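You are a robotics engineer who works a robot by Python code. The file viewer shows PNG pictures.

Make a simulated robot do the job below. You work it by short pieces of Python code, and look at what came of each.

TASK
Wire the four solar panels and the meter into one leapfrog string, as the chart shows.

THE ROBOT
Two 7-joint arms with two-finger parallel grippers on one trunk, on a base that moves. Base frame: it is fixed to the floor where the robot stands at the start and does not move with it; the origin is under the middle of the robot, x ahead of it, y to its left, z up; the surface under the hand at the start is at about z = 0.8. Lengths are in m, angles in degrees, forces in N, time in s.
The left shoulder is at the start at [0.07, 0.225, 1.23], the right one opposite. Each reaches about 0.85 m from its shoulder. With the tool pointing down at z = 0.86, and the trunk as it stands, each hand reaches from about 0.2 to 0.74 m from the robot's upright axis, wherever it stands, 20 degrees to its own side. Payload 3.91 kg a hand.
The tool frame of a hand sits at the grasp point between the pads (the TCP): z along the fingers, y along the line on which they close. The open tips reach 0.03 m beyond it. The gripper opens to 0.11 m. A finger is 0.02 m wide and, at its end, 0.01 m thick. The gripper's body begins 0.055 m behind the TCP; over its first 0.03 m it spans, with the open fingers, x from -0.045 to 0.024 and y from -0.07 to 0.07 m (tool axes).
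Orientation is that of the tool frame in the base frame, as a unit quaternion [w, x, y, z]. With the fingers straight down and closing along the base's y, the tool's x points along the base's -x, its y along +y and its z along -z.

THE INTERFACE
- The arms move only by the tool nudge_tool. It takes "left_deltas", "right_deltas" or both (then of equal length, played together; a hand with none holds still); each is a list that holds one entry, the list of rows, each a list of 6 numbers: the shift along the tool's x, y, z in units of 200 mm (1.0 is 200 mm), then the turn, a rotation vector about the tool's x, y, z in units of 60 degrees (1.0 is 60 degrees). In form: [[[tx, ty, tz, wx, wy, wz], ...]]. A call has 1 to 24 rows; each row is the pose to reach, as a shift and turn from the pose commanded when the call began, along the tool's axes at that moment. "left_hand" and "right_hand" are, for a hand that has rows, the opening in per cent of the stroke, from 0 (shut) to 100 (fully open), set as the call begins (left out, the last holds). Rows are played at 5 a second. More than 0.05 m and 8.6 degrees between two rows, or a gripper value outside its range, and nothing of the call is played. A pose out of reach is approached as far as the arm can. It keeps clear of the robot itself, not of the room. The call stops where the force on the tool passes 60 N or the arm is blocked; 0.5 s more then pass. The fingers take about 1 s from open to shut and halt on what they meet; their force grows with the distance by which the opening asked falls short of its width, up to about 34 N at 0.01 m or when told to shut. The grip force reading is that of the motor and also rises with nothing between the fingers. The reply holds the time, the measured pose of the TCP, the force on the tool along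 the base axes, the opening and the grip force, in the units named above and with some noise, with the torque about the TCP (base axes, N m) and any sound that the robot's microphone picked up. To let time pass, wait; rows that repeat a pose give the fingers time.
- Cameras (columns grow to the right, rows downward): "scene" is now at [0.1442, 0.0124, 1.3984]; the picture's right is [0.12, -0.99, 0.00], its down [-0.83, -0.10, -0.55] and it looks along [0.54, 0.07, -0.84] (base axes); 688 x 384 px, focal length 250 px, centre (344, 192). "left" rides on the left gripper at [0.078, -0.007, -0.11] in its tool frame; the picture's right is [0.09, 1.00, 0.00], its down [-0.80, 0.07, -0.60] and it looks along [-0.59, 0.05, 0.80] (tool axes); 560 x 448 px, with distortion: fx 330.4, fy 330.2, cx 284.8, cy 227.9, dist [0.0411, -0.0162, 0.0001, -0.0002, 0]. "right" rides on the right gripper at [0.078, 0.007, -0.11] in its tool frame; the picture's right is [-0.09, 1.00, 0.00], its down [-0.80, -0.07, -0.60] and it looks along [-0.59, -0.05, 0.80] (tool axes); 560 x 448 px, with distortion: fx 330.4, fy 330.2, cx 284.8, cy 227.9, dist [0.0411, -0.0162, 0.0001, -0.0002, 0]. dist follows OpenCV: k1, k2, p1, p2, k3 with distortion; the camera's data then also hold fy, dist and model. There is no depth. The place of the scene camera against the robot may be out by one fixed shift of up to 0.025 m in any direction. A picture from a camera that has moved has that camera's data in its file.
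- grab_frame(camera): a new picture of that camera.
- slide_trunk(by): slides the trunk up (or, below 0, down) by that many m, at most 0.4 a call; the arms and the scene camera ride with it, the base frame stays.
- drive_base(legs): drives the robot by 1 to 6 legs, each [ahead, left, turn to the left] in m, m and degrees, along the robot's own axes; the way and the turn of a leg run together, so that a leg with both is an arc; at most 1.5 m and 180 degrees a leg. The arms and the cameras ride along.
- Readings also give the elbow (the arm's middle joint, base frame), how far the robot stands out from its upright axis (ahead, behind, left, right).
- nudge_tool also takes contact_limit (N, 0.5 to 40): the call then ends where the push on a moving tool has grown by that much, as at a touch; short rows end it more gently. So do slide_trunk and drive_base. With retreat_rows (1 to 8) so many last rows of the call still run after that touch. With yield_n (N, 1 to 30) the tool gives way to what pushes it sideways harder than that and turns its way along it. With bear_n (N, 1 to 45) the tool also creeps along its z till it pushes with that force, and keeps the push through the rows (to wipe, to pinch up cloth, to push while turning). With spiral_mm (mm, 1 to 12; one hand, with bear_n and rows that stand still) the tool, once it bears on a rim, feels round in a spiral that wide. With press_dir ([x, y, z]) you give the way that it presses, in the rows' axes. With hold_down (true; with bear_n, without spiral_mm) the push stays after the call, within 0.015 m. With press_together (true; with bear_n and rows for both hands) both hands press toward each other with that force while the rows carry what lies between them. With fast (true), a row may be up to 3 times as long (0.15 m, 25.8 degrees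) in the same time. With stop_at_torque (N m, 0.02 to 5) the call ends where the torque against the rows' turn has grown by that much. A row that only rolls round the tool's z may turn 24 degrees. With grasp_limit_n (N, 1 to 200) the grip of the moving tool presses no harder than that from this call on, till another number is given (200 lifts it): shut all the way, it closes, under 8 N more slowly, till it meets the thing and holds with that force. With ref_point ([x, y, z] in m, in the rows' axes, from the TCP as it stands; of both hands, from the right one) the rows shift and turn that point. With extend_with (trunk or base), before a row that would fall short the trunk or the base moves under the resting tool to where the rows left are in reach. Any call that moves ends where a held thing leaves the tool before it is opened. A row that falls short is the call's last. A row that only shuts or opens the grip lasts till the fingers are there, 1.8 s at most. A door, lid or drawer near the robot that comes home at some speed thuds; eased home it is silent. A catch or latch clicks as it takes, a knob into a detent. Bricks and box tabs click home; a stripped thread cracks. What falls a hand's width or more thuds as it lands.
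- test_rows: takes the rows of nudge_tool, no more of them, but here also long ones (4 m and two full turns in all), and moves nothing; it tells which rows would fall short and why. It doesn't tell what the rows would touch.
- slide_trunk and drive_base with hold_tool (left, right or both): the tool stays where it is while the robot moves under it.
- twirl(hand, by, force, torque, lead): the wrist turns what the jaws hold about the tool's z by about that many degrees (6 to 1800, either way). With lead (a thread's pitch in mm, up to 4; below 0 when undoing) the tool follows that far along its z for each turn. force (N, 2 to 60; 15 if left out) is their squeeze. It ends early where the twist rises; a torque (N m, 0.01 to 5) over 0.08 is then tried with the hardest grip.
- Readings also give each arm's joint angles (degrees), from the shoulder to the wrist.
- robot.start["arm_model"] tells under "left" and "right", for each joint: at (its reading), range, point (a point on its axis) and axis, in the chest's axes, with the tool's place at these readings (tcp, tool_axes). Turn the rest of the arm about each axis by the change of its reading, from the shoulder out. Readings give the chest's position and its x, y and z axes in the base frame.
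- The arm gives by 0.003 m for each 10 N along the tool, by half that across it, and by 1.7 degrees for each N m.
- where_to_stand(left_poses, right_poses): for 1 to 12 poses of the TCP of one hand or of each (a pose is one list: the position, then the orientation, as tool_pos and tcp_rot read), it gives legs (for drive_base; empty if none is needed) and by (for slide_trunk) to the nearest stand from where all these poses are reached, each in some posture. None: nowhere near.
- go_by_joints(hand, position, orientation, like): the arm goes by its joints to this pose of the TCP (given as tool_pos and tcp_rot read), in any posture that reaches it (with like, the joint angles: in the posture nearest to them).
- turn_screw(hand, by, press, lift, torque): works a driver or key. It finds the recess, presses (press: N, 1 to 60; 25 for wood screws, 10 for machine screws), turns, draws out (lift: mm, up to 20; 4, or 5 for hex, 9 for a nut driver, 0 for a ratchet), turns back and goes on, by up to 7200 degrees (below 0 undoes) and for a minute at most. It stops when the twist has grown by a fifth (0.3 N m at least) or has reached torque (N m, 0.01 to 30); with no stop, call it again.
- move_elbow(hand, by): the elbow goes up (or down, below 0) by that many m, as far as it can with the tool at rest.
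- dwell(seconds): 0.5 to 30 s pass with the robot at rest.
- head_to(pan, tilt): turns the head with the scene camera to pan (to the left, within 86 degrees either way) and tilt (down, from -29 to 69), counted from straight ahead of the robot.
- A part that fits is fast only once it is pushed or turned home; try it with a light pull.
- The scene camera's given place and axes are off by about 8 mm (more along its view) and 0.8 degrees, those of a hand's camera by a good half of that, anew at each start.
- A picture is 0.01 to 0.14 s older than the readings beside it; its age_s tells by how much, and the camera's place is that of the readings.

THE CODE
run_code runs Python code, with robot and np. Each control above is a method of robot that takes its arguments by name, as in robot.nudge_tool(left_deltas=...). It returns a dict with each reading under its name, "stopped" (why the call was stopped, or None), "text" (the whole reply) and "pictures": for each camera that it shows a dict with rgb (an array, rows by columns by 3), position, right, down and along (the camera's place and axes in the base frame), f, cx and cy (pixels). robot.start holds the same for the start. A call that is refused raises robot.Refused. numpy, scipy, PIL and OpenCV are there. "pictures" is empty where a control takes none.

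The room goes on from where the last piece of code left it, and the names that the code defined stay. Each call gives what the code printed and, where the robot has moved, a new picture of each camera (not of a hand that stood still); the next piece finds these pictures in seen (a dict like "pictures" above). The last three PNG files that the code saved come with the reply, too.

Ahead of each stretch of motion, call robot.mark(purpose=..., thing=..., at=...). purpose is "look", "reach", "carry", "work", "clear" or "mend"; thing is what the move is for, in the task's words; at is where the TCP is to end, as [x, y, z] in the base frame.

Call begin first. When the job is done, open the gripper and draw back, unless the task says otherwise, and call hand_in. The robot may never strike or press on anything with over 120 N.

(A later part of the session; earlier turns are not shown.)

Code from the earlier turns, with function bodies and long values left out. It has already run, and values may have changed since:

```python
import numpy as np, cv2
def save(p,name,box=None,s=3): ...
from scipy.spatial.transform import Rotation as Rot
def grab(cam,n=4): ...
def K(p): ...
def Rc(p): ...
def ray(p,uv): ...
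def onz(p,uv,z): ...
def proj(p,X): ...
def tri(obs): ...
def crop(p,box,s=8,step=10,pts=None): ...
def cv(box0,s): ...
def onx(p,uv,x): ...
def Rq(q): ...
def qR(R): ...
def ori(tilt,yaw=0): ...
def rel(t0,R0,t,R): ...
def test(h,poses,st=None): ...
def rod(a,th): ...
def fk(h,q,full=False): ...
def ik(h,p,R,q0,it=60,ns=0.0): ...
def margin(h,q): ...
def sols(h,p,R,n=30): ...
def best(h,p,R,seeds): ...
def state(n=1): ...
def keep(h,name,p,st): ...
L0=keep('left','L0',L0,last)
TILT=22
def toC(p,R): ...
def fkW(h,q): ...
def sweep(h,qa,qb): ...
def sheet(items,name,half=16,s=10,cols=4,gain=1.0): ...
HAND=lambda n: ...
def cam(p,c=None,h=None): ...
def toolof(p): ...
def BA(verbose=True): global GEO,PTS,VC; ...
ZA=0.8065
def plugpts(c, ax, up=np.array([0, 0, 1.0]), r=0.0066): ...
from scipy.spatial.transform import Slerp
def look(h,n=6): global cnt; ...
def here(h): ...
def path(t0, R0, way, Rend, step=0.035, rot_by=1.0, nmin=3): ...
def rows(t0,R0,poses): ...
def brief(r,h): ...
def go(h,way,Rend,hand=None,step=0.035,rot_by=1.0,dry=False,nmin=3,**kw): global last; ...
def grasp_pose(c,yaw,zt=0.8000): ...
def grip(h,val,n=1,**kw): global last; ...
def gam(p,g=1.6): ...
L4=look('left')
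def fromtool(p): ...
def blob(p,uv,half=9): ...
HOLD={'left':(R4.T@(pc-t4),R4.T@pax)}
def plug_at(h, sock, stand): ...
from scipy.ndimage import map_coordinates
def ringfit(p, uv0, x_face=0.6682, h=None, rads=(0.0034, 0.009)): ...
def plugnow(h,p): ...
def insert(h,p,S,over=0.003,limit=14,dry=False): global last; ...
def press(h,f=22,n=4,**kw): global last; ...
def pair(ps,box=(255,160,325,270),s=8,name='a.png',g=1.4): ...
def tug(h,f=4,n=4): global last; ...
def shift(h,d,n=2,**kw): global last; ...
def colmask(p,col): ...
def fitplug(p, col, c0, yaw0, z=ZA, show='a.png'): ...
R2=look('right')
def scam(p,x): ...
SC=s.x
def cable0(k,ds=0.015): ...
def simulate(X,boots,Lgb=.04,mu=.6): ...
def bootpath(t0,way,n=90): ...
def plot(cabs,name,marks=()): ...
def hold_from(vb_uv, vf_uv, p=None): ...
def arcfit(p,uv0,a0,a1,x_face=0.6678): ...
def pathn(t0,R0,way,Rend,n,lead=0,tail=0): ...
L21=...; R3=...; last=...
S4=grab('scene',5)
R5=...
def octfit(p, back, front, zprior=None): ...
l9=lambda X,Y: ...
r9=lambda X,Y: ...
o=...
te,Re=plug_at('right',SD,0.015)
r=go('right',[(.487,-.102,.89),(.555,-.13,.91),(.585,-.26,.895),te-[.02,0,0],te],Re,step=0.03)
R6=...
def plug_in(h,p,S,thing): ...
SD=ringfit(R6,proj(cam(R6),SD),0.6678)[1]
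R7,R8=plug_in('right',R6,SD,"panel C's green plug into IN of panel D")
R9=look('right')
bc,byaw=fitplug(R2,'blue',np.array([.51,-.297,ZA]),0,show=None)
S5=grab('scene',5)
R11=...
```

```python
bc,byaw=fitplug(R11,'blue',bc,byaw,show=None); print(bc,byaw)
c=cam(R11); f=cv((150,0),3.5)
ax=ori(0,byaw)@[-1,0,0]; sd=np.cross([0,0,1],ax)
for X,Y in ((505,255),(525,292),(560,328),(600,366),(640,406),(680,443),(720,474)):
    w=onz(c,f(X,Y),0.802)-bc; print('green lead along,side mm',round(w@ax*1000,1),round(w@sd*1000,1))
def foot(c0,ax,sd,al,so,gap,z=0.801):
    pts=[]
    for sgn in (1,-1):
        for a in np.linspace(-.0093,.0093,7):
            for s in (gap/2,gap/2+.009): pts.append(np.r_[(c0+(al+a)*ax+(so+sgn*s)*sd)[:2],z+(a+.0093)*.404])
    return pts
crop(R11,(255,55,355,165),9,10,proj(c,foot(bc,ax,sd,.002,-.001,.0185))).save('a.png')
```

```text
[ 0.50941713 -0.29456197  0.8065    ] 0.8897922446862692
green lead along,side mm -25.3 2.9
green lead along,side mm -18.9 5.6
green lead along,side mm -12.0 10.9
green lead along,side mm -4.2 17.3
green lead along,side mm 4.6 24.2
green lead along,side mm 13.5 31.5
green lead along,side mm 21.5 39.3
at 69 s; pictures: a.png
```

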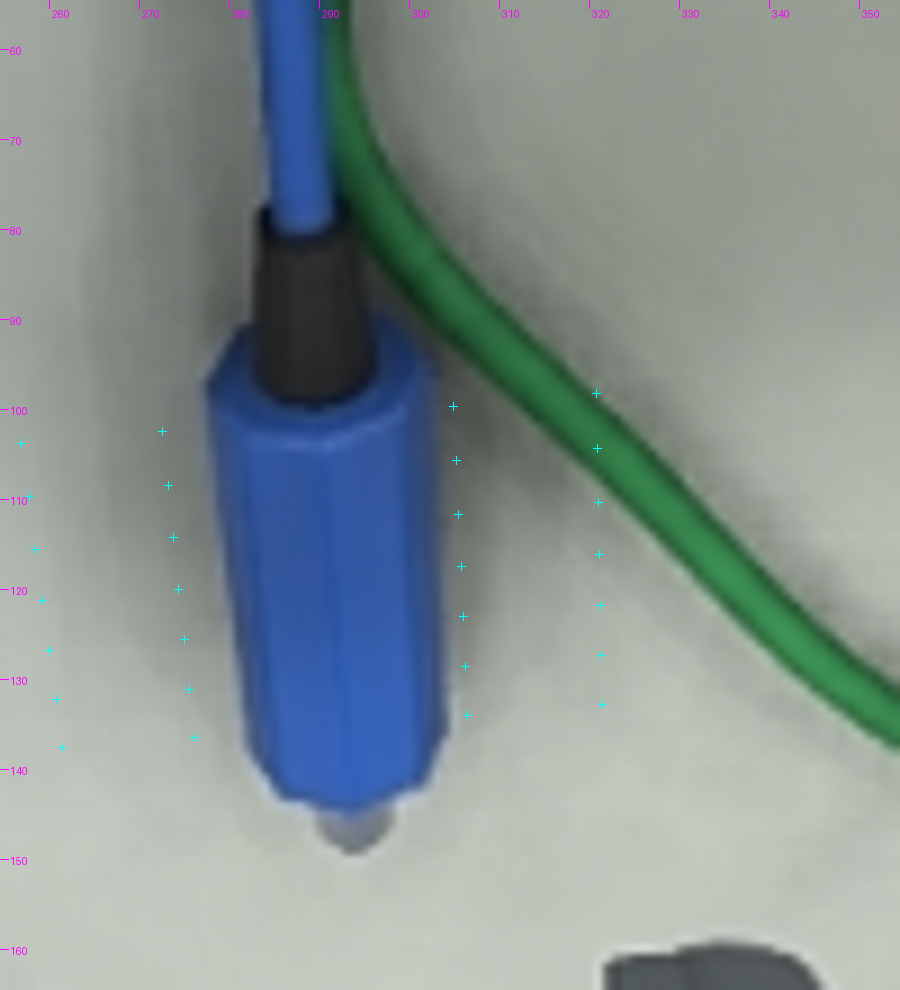

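```python
def play(h,ps,hand=None,**kw):
    global last
    t0,R0=here(h); d={h+'_deltas':rows(t0,R0,ps)}; T_=robot.test_rows(**d)['text']
    if 'short' in T_: print(T_); return None
    if hand is not None: d[h+'_hand']=hand
    last=robot.nudge_tool(**d,**kw); brief(last,h); print('  err mm',((here(h)[0]-ps[-1][0])*1000).round(1)); return last
tg,Rg=grasp_pose(bc+.001*ax-.0005*sd,byaw,0.8003)
t0,R0_=here('right'); up=np.array([0,0,1.]); a0=(t0-tg)@ax; h0=(t0-tg)[2]; s0=(t0-tg)@sd
prof=[(a0+.003,h0-.003,.8),(a0*.4,h0-.012,.4),(.006,.034,.1),(.013,.018,0),(.015,.007,0),(.013,.0015,0),(.009,0,0),(.004,0,0),(0,0,0)]
ps=[(tg+a*ax+hh*up+w*s0*sd,Rg) for a,hh,w in prof]
robot.mark(purpose="reach", thing="panel D's blue plug", at=tg.tolist())
play('right',ps,hand=18.5)
R12=look('right'); save(gam(R12,1.2),'a.png',(200,80,400,280),5)
```

```text
t 71.6 stopped None | right [0.5004, -0.2977, 0.833] F [-0.3, 0.1, -0.4] T [-0.01, -0.03, -0.03] gap 0.02 grip 0.2 q [52.6, 67.1, -87.6, 104.8, -39.0, -30.9, 111.1]
["right joints allow a turn about the tool's z of: [60.0, -300.0]"]
  err mm [ 0.9 -2.  -0.1]
at 72 s; pictures: scene, right, a.png
```

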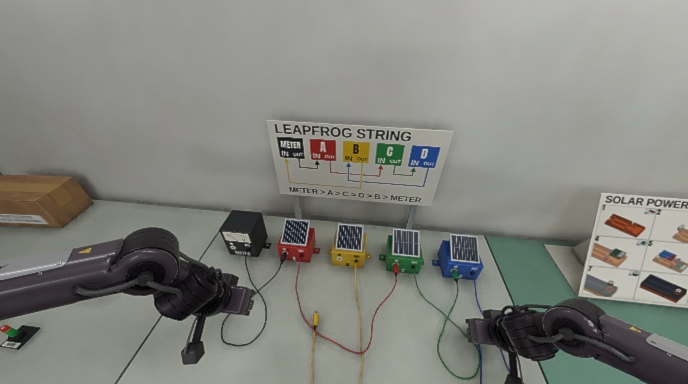

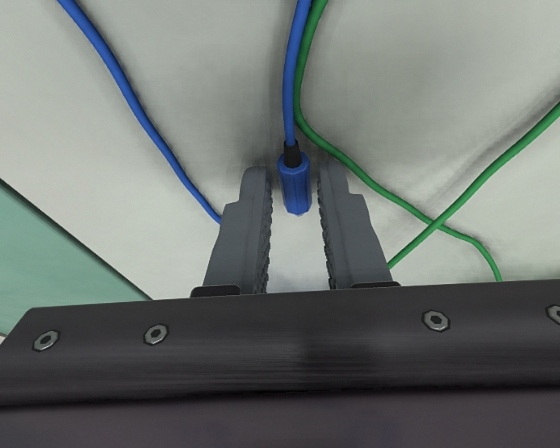

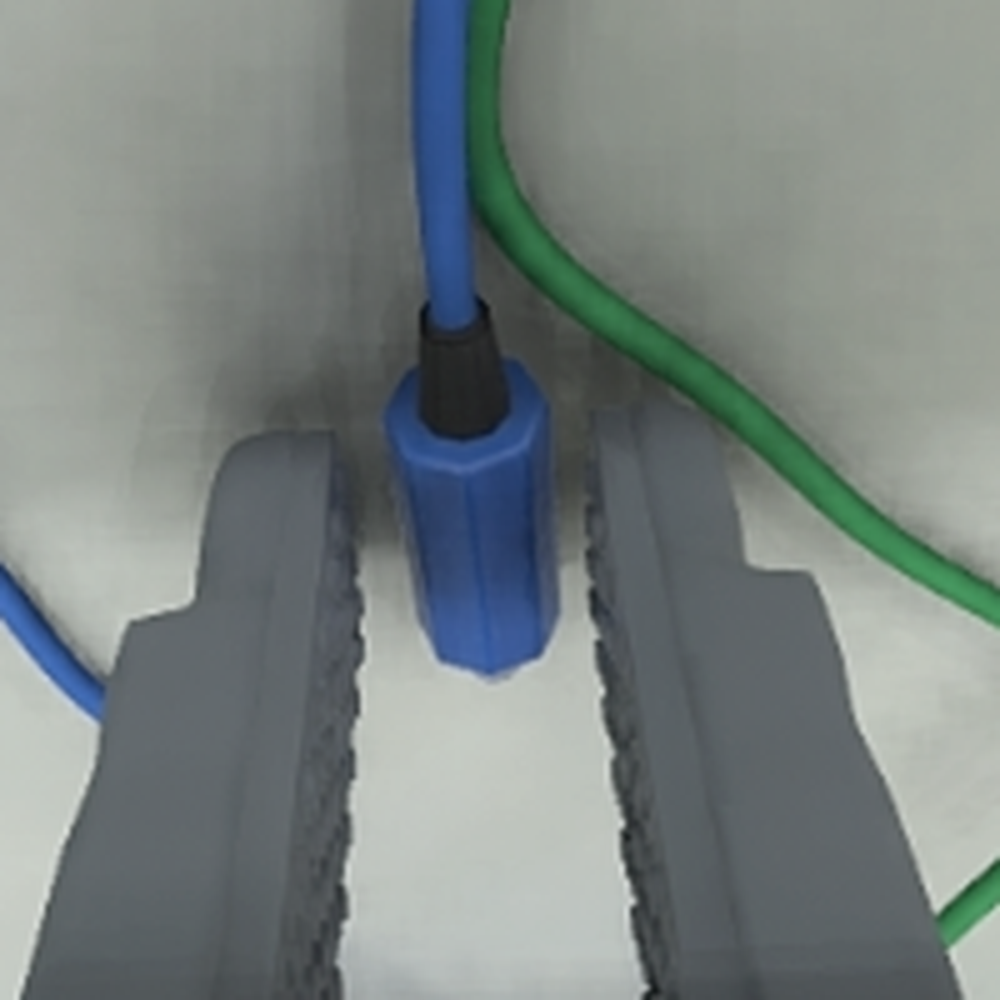

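```python
grip('right',0); R13=look('right'); pair([R5,R13],(255,135,330,230),9,'a.png')
S6=grab('scene',5)
# height of the red lead's arch, from the scene and the left camera
def nearest(p,col,X):
    uv=proj(p,X); return uv
cs=scam(S6,SC); f7=cv((270,240),7)
mk=colmask(R3,'red'); 
for X,Y in ((225,520),(270,590),(315,632),(400,688),(500,745),(600,790),(660,785),(700,730),(715,640),(730,540),(775,460),(850,370)):
    o,v=ray(scam(S4,SC),f7(X,Y)); zs=np.arange(.80,.88,.001); Ps=o+v*((zs-o[2])/v[2])[:,None]; out=[]
    for p in (L21,R3):
        uv=proj(cam(p),Ps); a=p['rgb'].astype(float); m=(a[...,0]-a[...,1])/(a.sum(2)+1); ok=(uv[:,0]>0)&(uv[:,0]<559)&(uv[:,1]>0)&(uv[:,1]<447)
        val=np.where(ok,map_coordinates(m,[uv[:,1],uv[:,0]],order=1),0); s=val>.25
        out.append(Ps[s].mean(0).round(4) if s.any() else None)
    print(out)
```

```text
t 72.5 stopped None | right [0.4982, -0.2979, 0.8339] F [-0.4, -1.3, 0.3] T [-0.01, 0.02, 0.01] gap 0.0121 grip 33.8 q [52.6, 67.3, -87.5, 105.0, -39.1, -30.8, 111.1]
["right joints allow a turn about the tool's z of: [60.0, -300.0]"]
[array([0.4985, 0.1488, 0.81  ]), None]
[array([0.4728, 0.1254, 0.816 ]), None]
[array([0.4623, 0.107 , 0.8115]), None]
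[None, None]
[None, None]
[None, None]
[None, None]
[None, array([ 0.4354, -0.0287,  0.8385])]
[None, array([ 0.4577, -0.0319,  0.8535])]
[None, array([ 0.4914, -0.0364,  0.854 ])]
[None, None]
[None, array([ 0.5706, -0.0832,  0.838 ])]
at 73 s; pictures: scene, right, a.png
```

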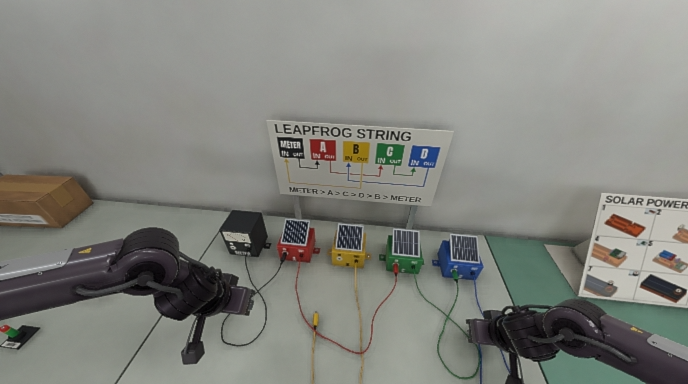

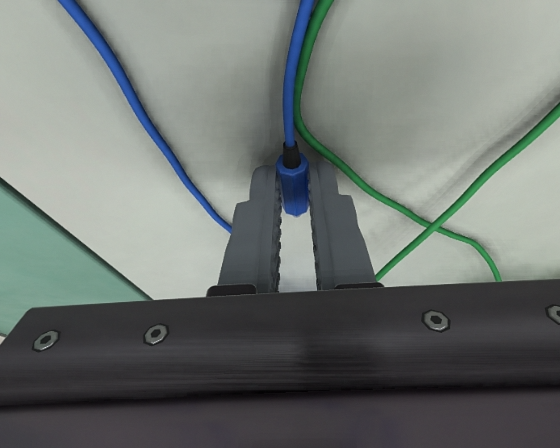

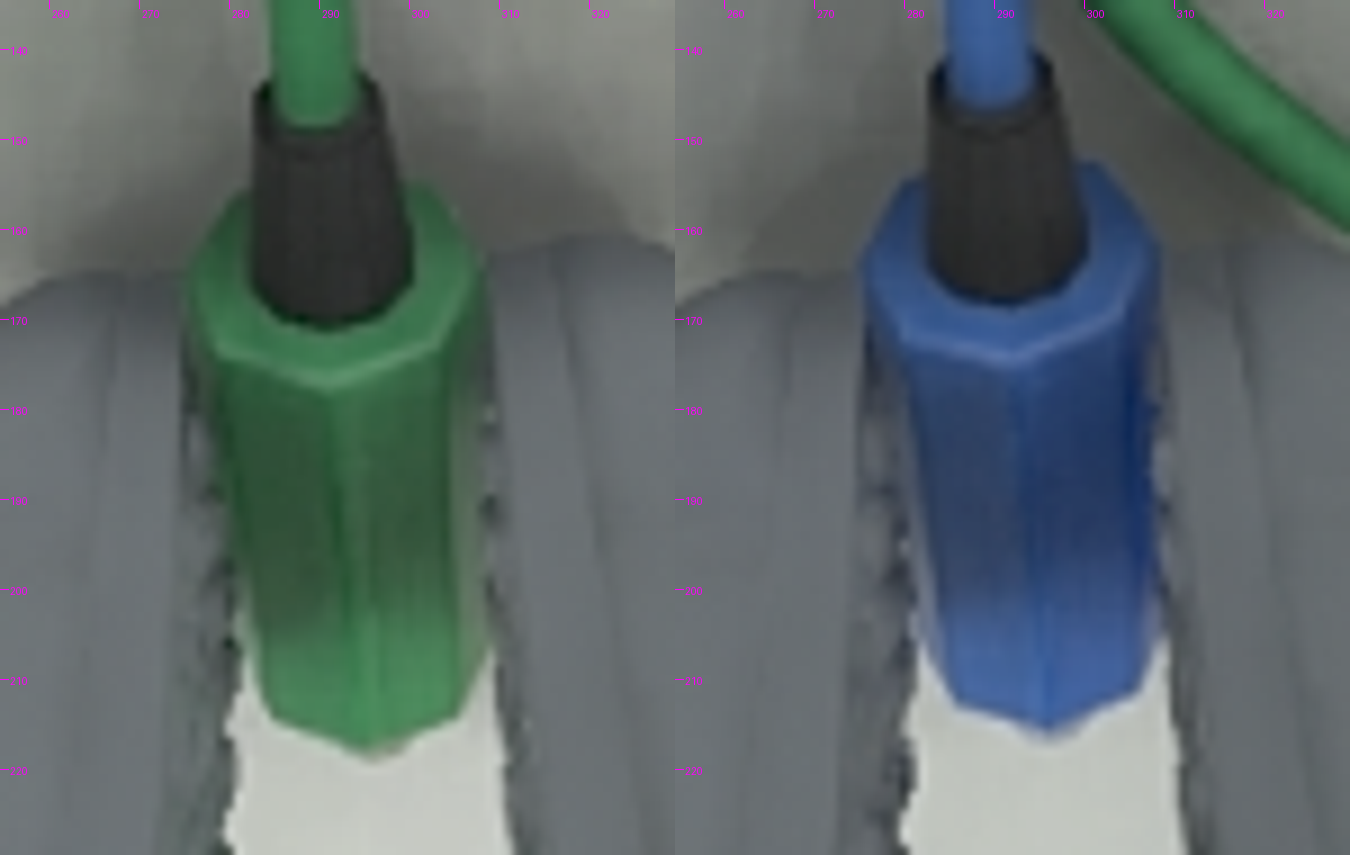

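```python
o2=octfit(R13,{4:r9(186,262),3:r9(228,337),2:r9(332,360),1:r9(440,322),0:r9(486,243)},{3:r9(282,703),2:r9(376,735),1:r9(465,690),0:r9(492,618)}); print(o2)
HG=HOLD['right']; HOLD['right']=((o2[0]+HG[0]-.0014*HG[1])/2,HG[1]); print(HOLD['right'])
SB=np.array([0.6678,0.0711,0.8395])
te,Re=plug_at('right',SB,0.015); print(te)
robot.mark(purpose="carry", thing="panel D's blue plug to IN of panel B", at=te.tolist())
r=go('right',[(.495,-.295,.93),(.50,-.19,.985),(.52,.02,.975),(.565,.071,.90),te-[.025,0,0],te],Re,step=0.036)
if r:
    R14=look('right'); crop(gam(R14,1.2),(240,135,350,290),7,10,proj(cam(R14),SB)).save('a.png')
```

```text
(array([-0.0007791 ,  0.00005486,  0.02922827]), array([-0.92625106,  0.00403263,  0.37688554]), array([ 0.51164695, -0.29755174,  0.80566142,  0.00403264,  0.00246246,  0.02380506]), np.float64(0.6228609464795909))
(array([-0.00036114,  0.000021  ,  0.02832391]), array([-0.92649727,  0.00007708,  0.37630149]))
[0.61830707 0.07107985 0.86560613]
t 78.2 stopped None | right [0.6155, 0.0712, 0.8635] F [-0.6, -0.1, 0.7] T [0.0, -0.01, 0.01] gap 0.0121 grip 34.6 q [73.7, -5.3, -101.7, 53.6, -59.8, -26.0, 145.6]
["right joints allow a turn about the tool's z of: [130.0, -350.0]"]
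  err mm [-2.   0.9 -1.6] deg [-0.02  0.05  0.25]
at 78 s; pictures: scene, right, a.png
```

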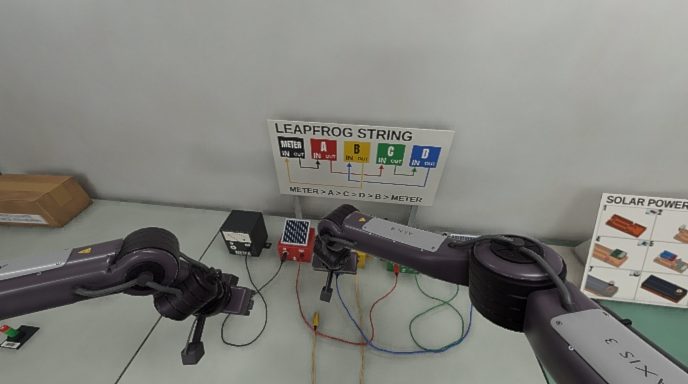

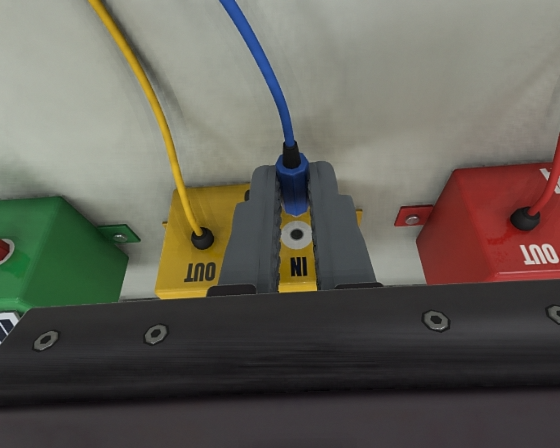

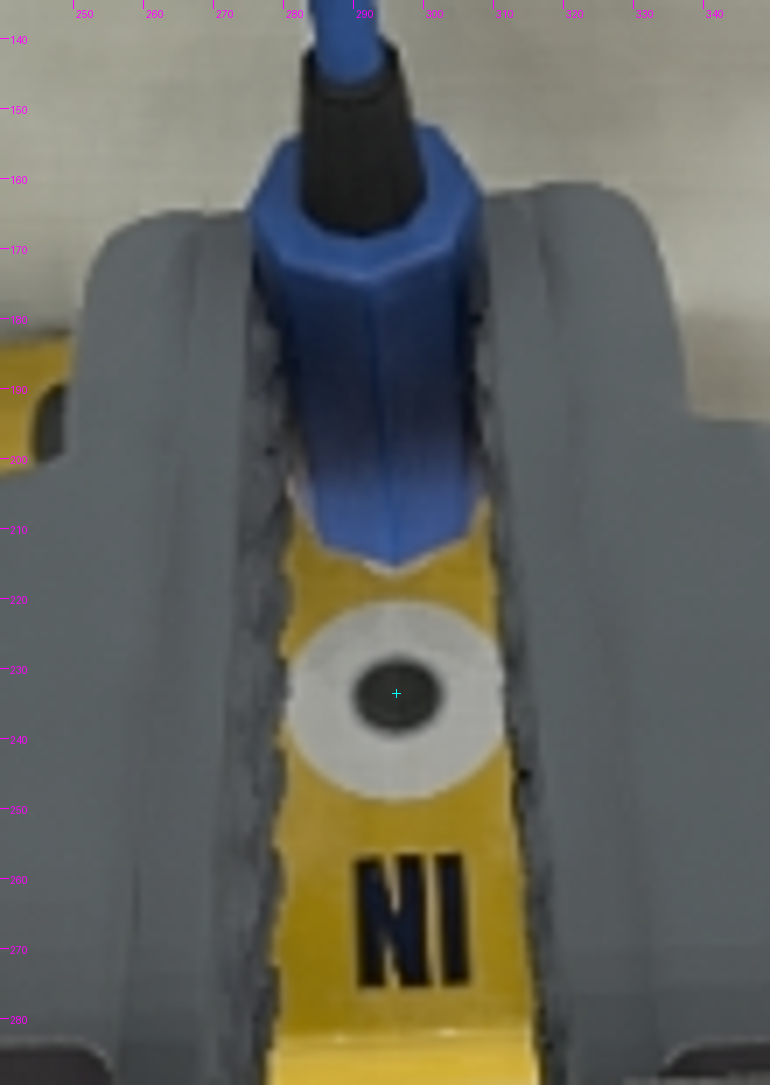

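```python
f=ringfit(R14,proj(cam(R14),SB),0.6678); print(f); SB=f[1]
R15,R16=plug_in('right',R14,SB,"panel D's blue plug into IN of panel B")
```

```text
(array([296.35382434, 233.99061307]), array([0.6678    , 0.071186  , 0.83974343]), array([0.00344681, 0.00895487]), [72, 72])
tip to socket mm [17.  -0.9  1.9] axis [ 1.     0.004 -0.001]
t 80.8 stopped None | right [0.6428, 0.071, 0.8665] F [-9.9, -5.2, 0.5] T [-0.13, 0.25, -0.14] gap 0.0121 grip 33.7 q [74.6, -9.9, -103.2, 42.9, -58.9, -20.5, 141.3]
["right joints allow a turn about the tool's z of: [130.0, -350.0]", 'heard: snap']
from seated pose mm [0.1 0.8 0.5]
pin depth mm 10.3
t 81.6 stopped None | right [0.6431, 0.071, 0.8667] F [-18.5, -5.3, 1.6] T [-0.12, 0.4, -0.17] gap 0.0121 grip 33.9 q [74.4, -10.9, -103.1, 40.6, -59.1, -19.4, 140.1]
["right joints allow a turn about the tool's z of: [130.0, -130.0]"]
moved mm cam [-0.6 -1.2 -0.5] tool [0.3 0.  0.2]
at 82 s; pictures: scene, right, a.png
```

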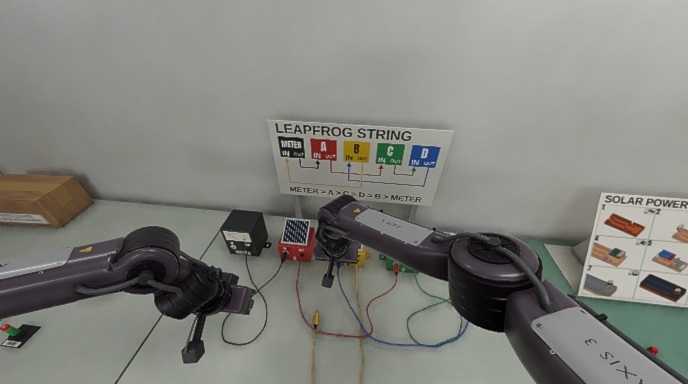

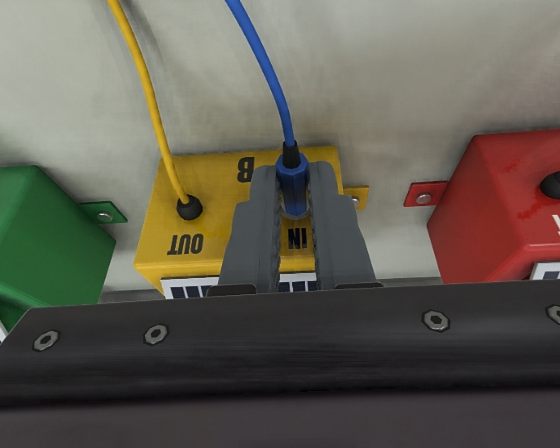

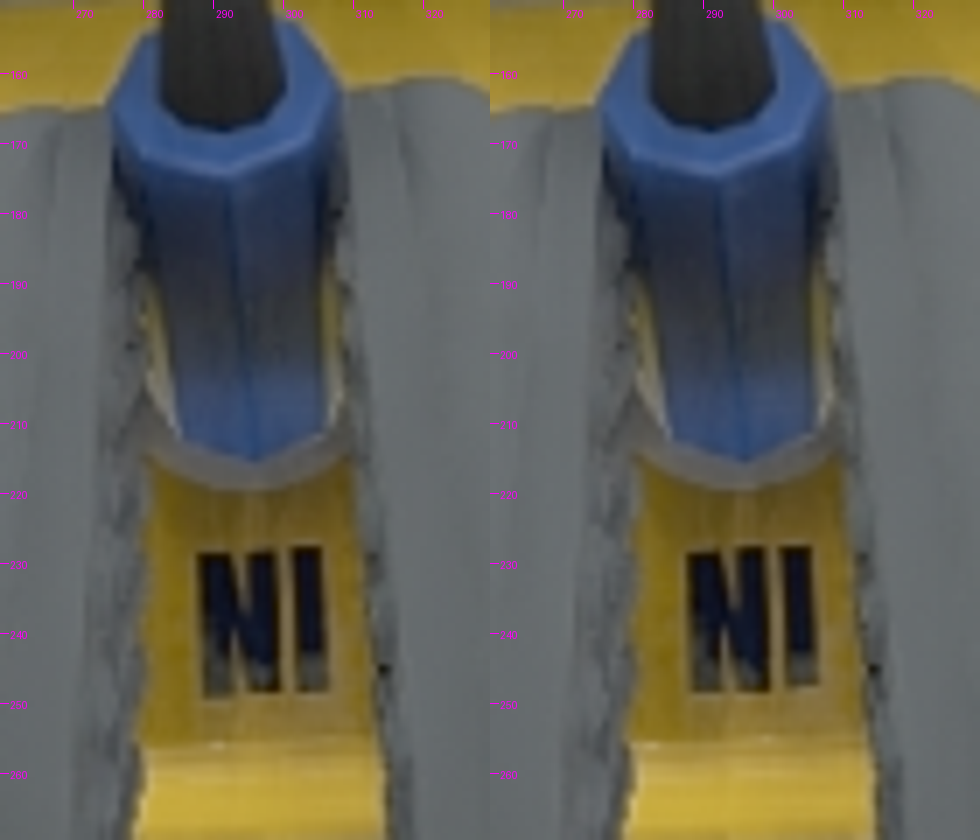

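```python
shift('right',[-0.0098,-0.001,0],3)
R17=look('right')
if abs(last['right_contact_force'][0])<5.5:
    robot.mark(purpose="clear", thing="panel D's blue plug", at=[0.44,-0.31,0.99])
    grip('right',28); R18=look('right'); pair([R16,R17,R18],(260,150,330,270),6,'b.png')
L22=look('left'); crop(gam(L22,1.2),(0,0,130,125),8).save('a.png')
S7=grab('scene',5); crop(S7,(270,260,490,384),6).save('c.png')
```

```text
t 82.4 stopped None | right [0.6427, 0.0709, 0.8664] F [-1.3, -2.7, -0.8] T [-0.1, 0.13, -0.1] gap 0.0121 grip 33.5 q [74.6, -9.0, -102.9, 44.5, -58.8, -21.5, 141.8]
["right joints allow a turn about the tool's z of: [130.0, -350.0]"]
t 83.4 stopped None | right [0.6418, 0.0724, 0.8671] F [0.3, 0.4, 0.5] T [-0.03, -0.04, 0.0] gap 0.0312 grip 0.1 q [74.6, -8.4, -102.8, 45.6, -58.2, -21.9, 142.1]
["right joints allow a turn about the tool's z of: [130.0, -350.0]"]
at 83 s; pictures: scene, right, b.png, a.png, c.png
```

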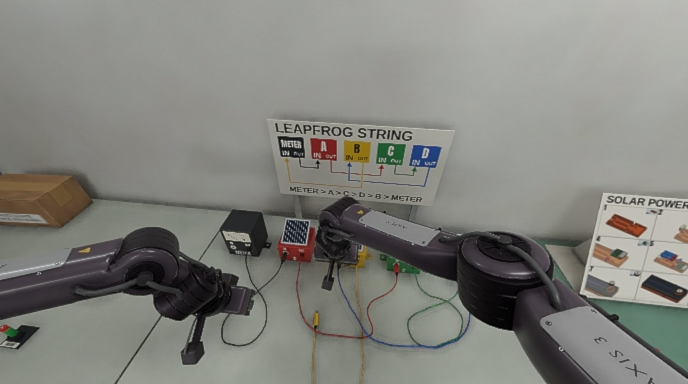

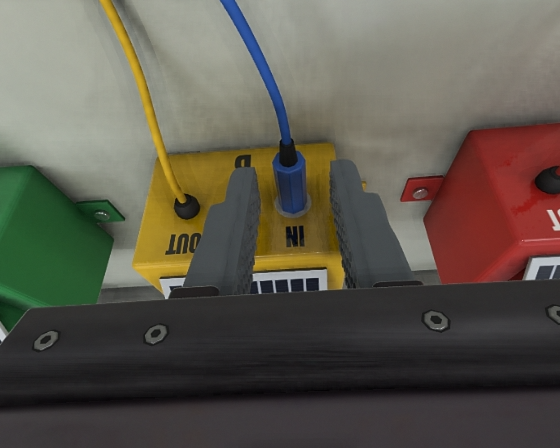

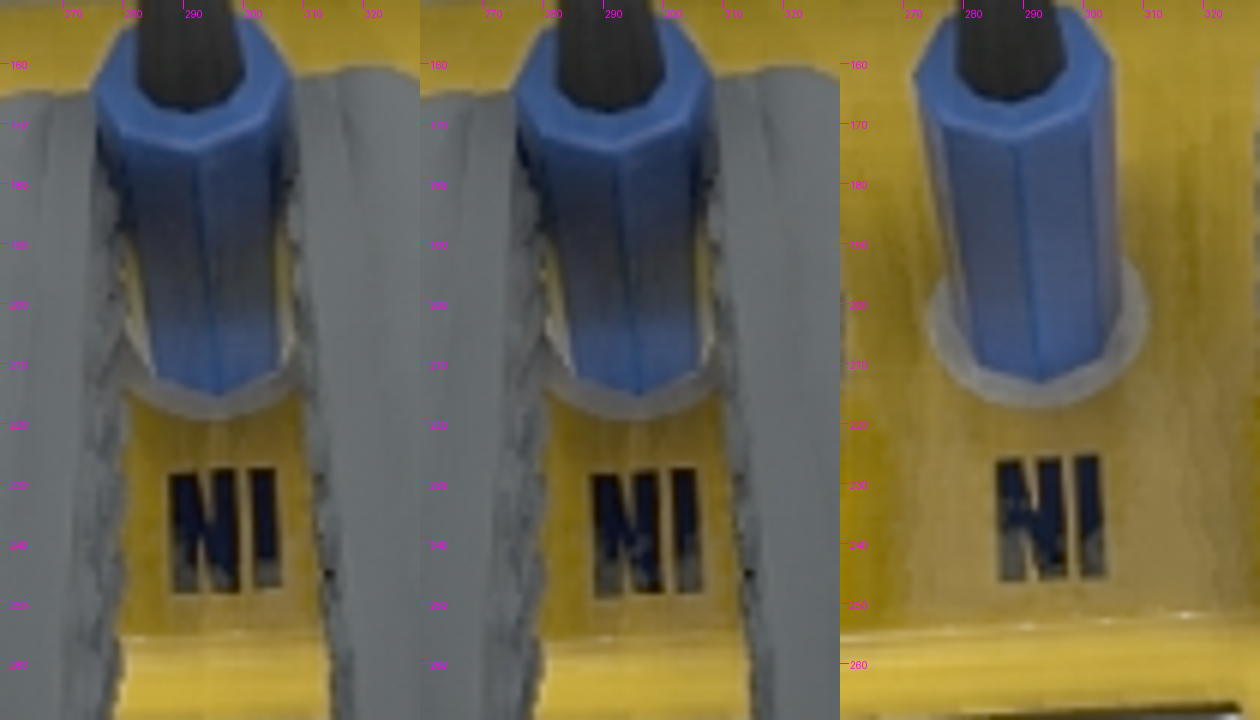

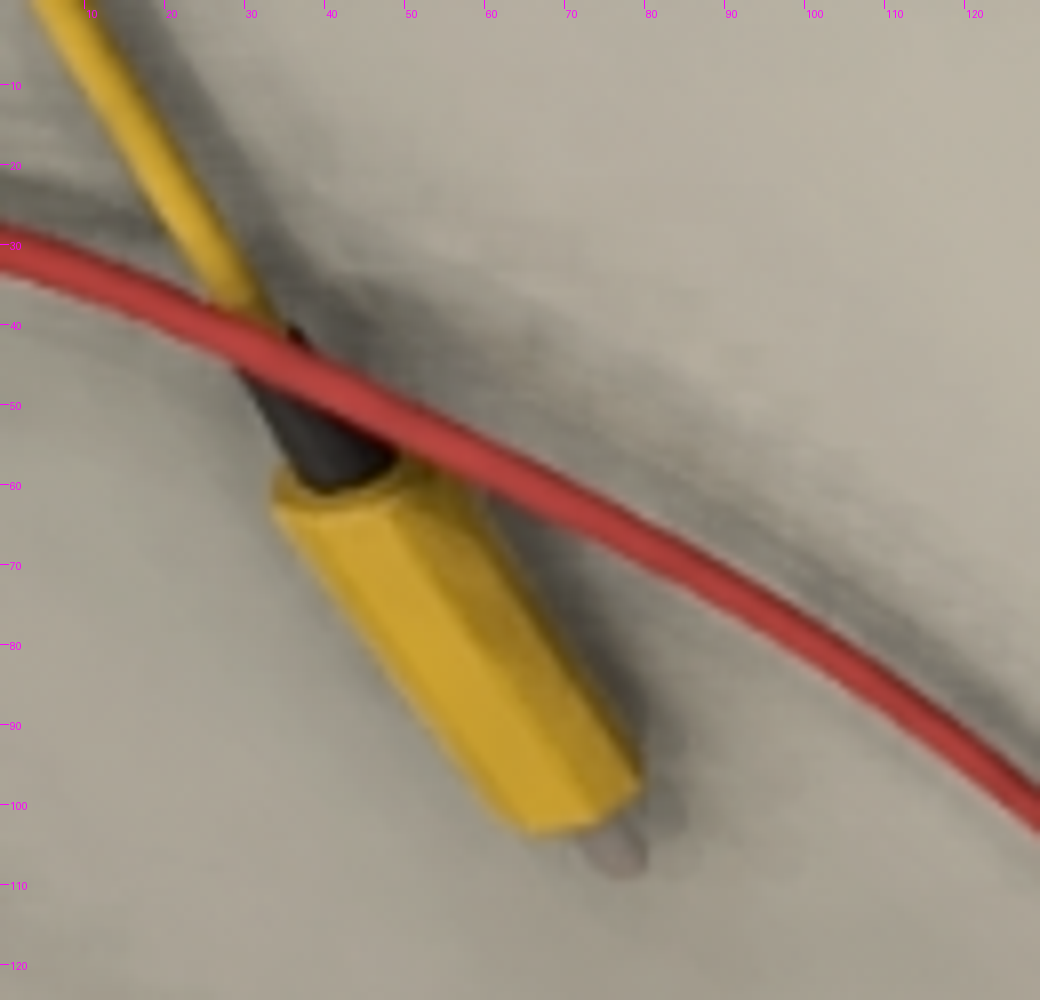

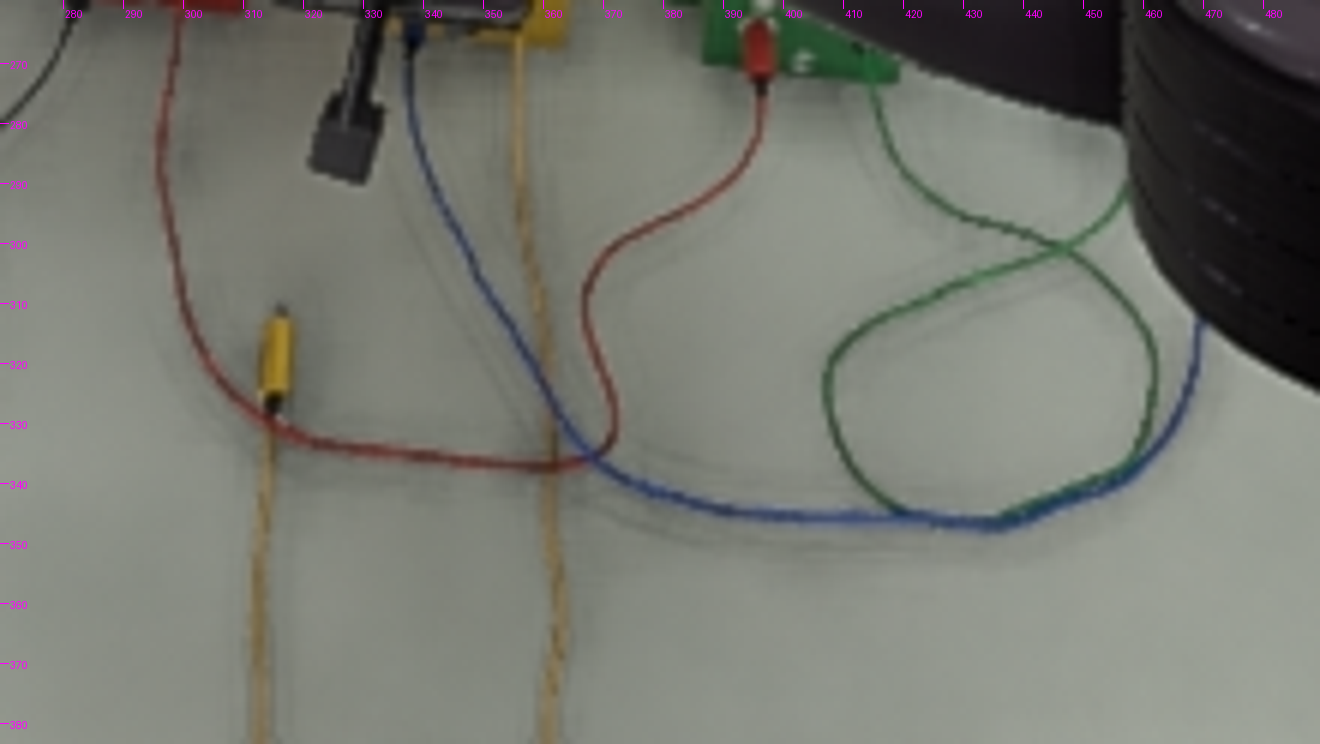

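```python
yc,yyaw=fitplug(L0,'yellow',np.array([.494,.111,ZA]),2,show=None); print(yc,yyaw)
tl,Rl=here('left'); tr_,Rr=here('right')
tg,Rg=grasp_pose(yc,yyaw); pre=tg+[-0.005,0,0.058]
pr=pathn(tr_,Rr,[tr_+[-.012,0,.055],(.58,.03,.965),(.50,-.08,.98),(.45,-.20,.98)],ori(TILT),17,0,2)
pl=pathn(tl,Rl,[(.46,.19,.94),pre+[-.004,.01,.028],pre],Rg,10,9,0)
d=dict(left_deltas=rows(tl,Rl,pl),right_deltas=rows(tr_,Rr,pr)); T_=robot.test_rows(**d)['text']; print(T_, min(np.linalg.norm(a[0]-b[0]) for a,b in zip(pl,pr)))
if 'short' not in T_:
    robot.mark(purpose="reach", thing="panel B's yellow plug", at=pre.tolist())
    last=robot.nudge_tool(**d); brief(last,'left'); brief(last,'right')
    L23=look('left'); R19=look('right')
    yc,yyaw=fitplug(L23,'yellow',yc,yyaw); print(yc,yyaw,(here('left')[0]-pre)*1000)
```

```text
[0.49249181 0.11212939 0.8065    ] 3.460578589876173
every row is in reach 0.2702102191669657
t 88.2 stopped None | left [0.4752, 0.1097, 0.891] F [1.4, -0.4, -0.1] T [-0.01, 0.0, -0.01] gap 0.0313 grip 0.0 q [71.7, 37.3, -98.2, 111.8, -70.2, -41.7, 162.5]
["left joints allow a turn about the tool's z of: [360.0, -10.0]", "right joints allow a turn about the tool's z of: [10.0, -340.0]"]
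t 88.2 stopped None | right [0.4484, -0.2001, 0.9825] F [-0.2, -0.1, 0.1] T [0.0, -0.03, -0.02] gap 0.0312 grip 0.0 q [91.7, 59.5, -104.4, 131.8, -72.2, -29.0, 158.9]
["left joints allow a turn about the tool's z of: [360.0, -10.0]", "right joints allow a turn about the tool's z of: [10.0, -340.0]"]
[0.49300875 0.11109848 0.8065    ] 6.7780463040772005 [-1.42412635 -1.42360284 -0.114527  ]
at 88 s; pictures: scene, right, left, a.png
```

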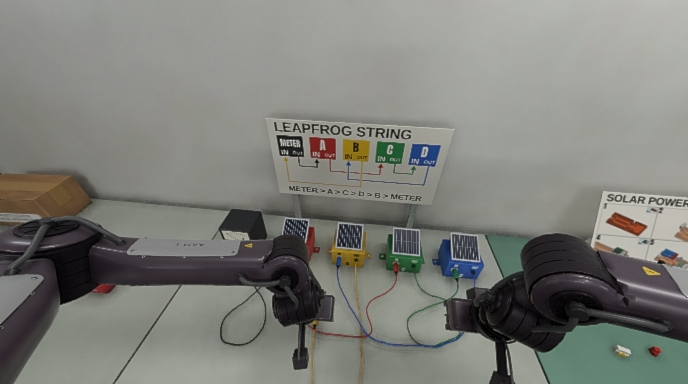

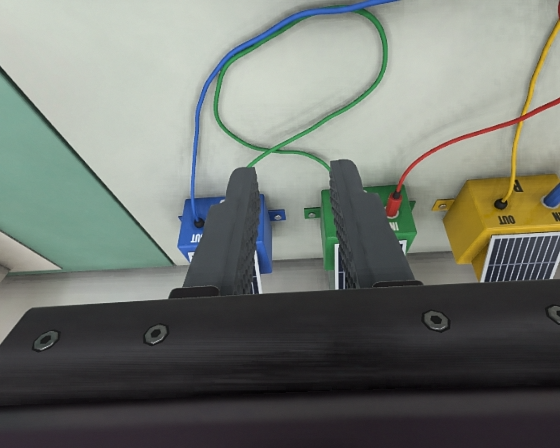

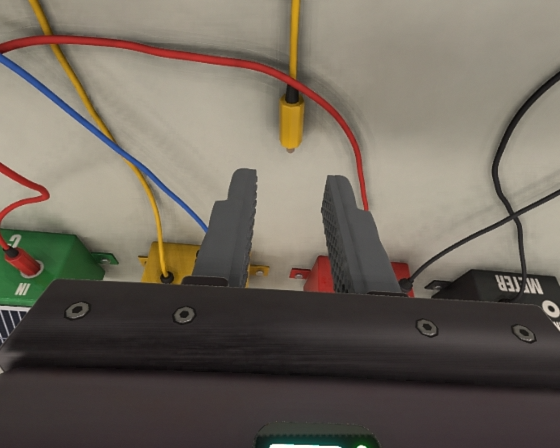

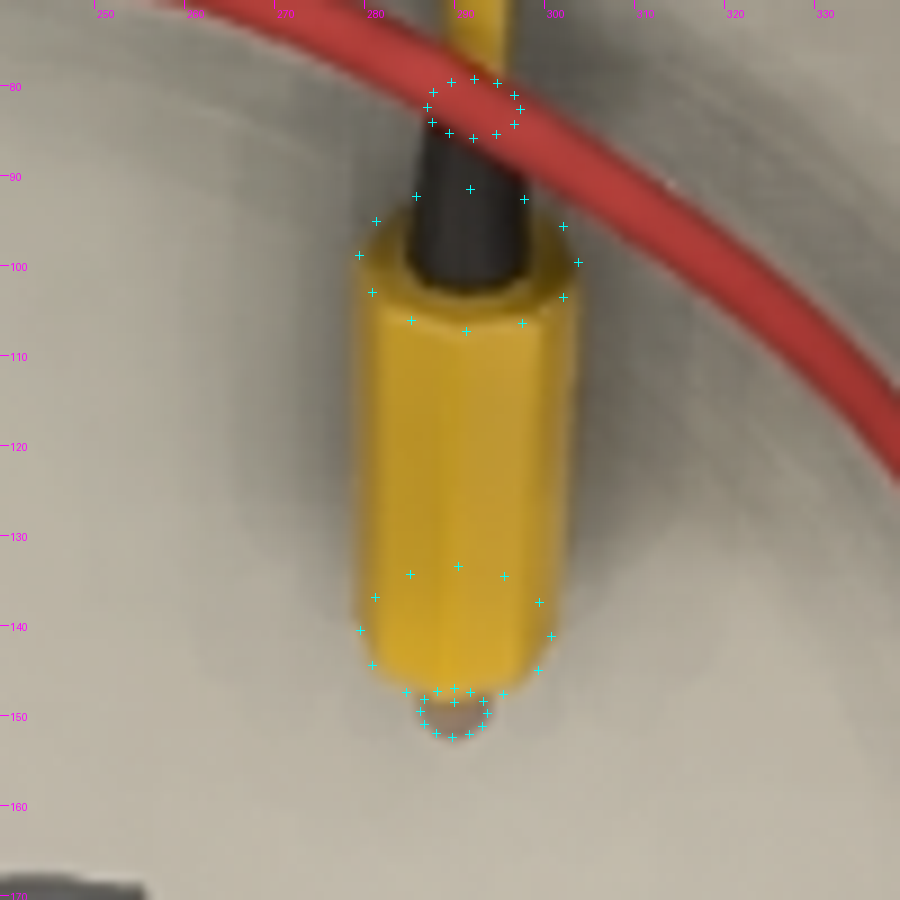

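```python
c=cam(L23); ax=ori(0,yyaw)@[-1,0,0]; sd=np.cross([0,0,1],ax)
def redpts(p):
    a=p['rgb'].astype(float); m=(a[...,0]-a[...,1])/(a.sum(2)+1); return m
m22=redpts(L22)
for uv in ((280,76),(292,82.5),(305,90),(315,97.5),(325,106),(335,117),(345,130),(353,145)):
    o,v=ray(c,uv); zs=np.arange(.80,.83,.0005); Ps=o+v*((zs-o[2])/v[2])[:,None]; q=proj(cam(L22),Ps); val=map_coordinates(m22,[q[:,1],q[:,0]],order=1); s=val>.27
    if s.any():
        w=Ps[s].mean(0); print('along,side,z mm',round((w-yc)@ax*1000,1),round((w-yc)@sd*1000,1),round((w[2]-.8)*1000,1))
```

```text
along,side,z mm -31.3 -6.1 10.7
along,side,z mm -28.8 -0.1 12.0
along,side,z mm -26.1 6.6 13.7
along,side,z mm -22.8 11.9 15.0
along,side,z mm -17.9 17.5 15.0
along,side,z mm -6.1 24.7 9.0
along,side,z mm 5.2 32.4 6.5
along,side,z mm 18.7 39.8 4.7
at 88 s; pictures: none, as the robot has not moved
```

```python
tg,Rg=grasp_pose(yc+.0005*ax,yyaw,0.8002)
t0,R0_=here('left'); a0=(t0-tg)@ax; h0=(t0-tg)[2]; s0=(t0-tg)@sd
sl=Slerp([0,1],Rot.from_matrix([R0_,Rg]))
prof=[(a0+.002,h0-.003,.8),(a0*.2,h0-.012,.4),(.005,.033,.1),(.008,.019,0),(.008,.008,0),(.005,.002,0),(.002,0,0),(0,0,0)]
ps=[(tg+a*ax+hh*up+w*s0*sd,sl(1-w).as_matrix()) for a,hh,w in prof]
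d=dict(left_deltas=rows(t0,R0_,ps),right_deltas=[[[0.]*6]*len(ps)]); T_=robot.test_rows(**d)['text']; print(T_)
if 'short' not in T_:
    robot.mark(purpose="reach", thing="panel B's yellow plug", at=tg.tolist())
    last=robot.nudge_tool(**d,left_hand=19,right_hand=100); brief(last,'left'); print((here('left')[0]-tg)*1000)
    L24=look('left'); save(gam(L24,1.2),'a.png',(200,80,400,280),5)
```

```text
every row is in reach
t 90.1 stopped None | left [0.482, 0.1078, 0.8328] F [0.0, -0.2, -0.5] T [0.01, 0.0, 0.01] gap 0.0212 grip 0.1 q [66.0, 34.1, -102.0, 102.6, -59.7, -45.7, 157.7]
["left joints allow a turn about the tool's z of: [360.0, -200.0]", "right joints allow a turn about the tool's z of: [10.0, -340.0]"]
[-1.76353564  0.43325084  0.97837932]
at 90 s; pictures: scene, right, left, a.png
```

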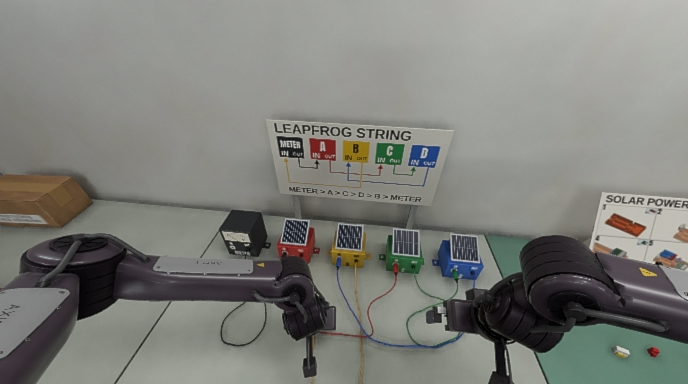

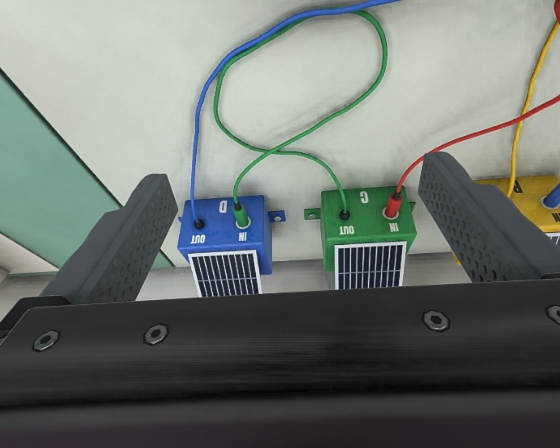

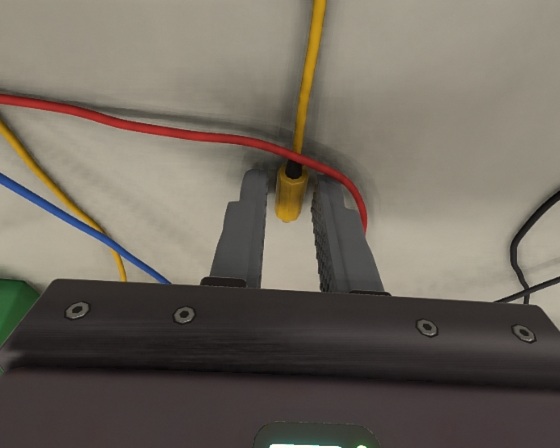

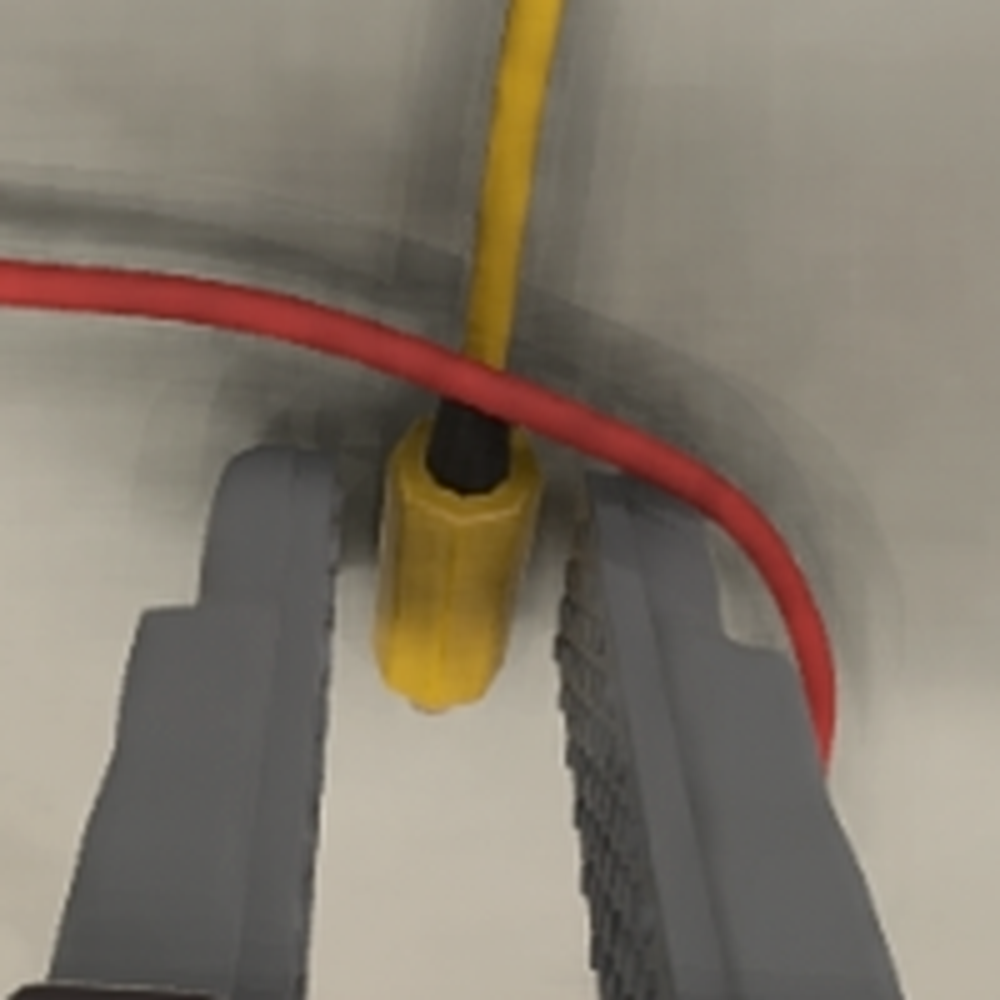

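```python
grip('left',0); L25=look('left'); pair([L4,L25],(255,140,335,235),9,'a.png',1.5)
```

```text
t 90.9 stopped None | left [0.4819, 0.1081, 0.8331] F [0.3, -0.4, 0.5] T [-0.01, -0.03, -0.02] gap 0.0126 grip 34.3 q [66.0, 34.2, -101.9, 102.7, -59.9, -45.6, 157.7]
["left joints allow a turn about the tool's z of: [360.0, -200.0]"]
at 91 s; pictures: scene, left, a.png
```

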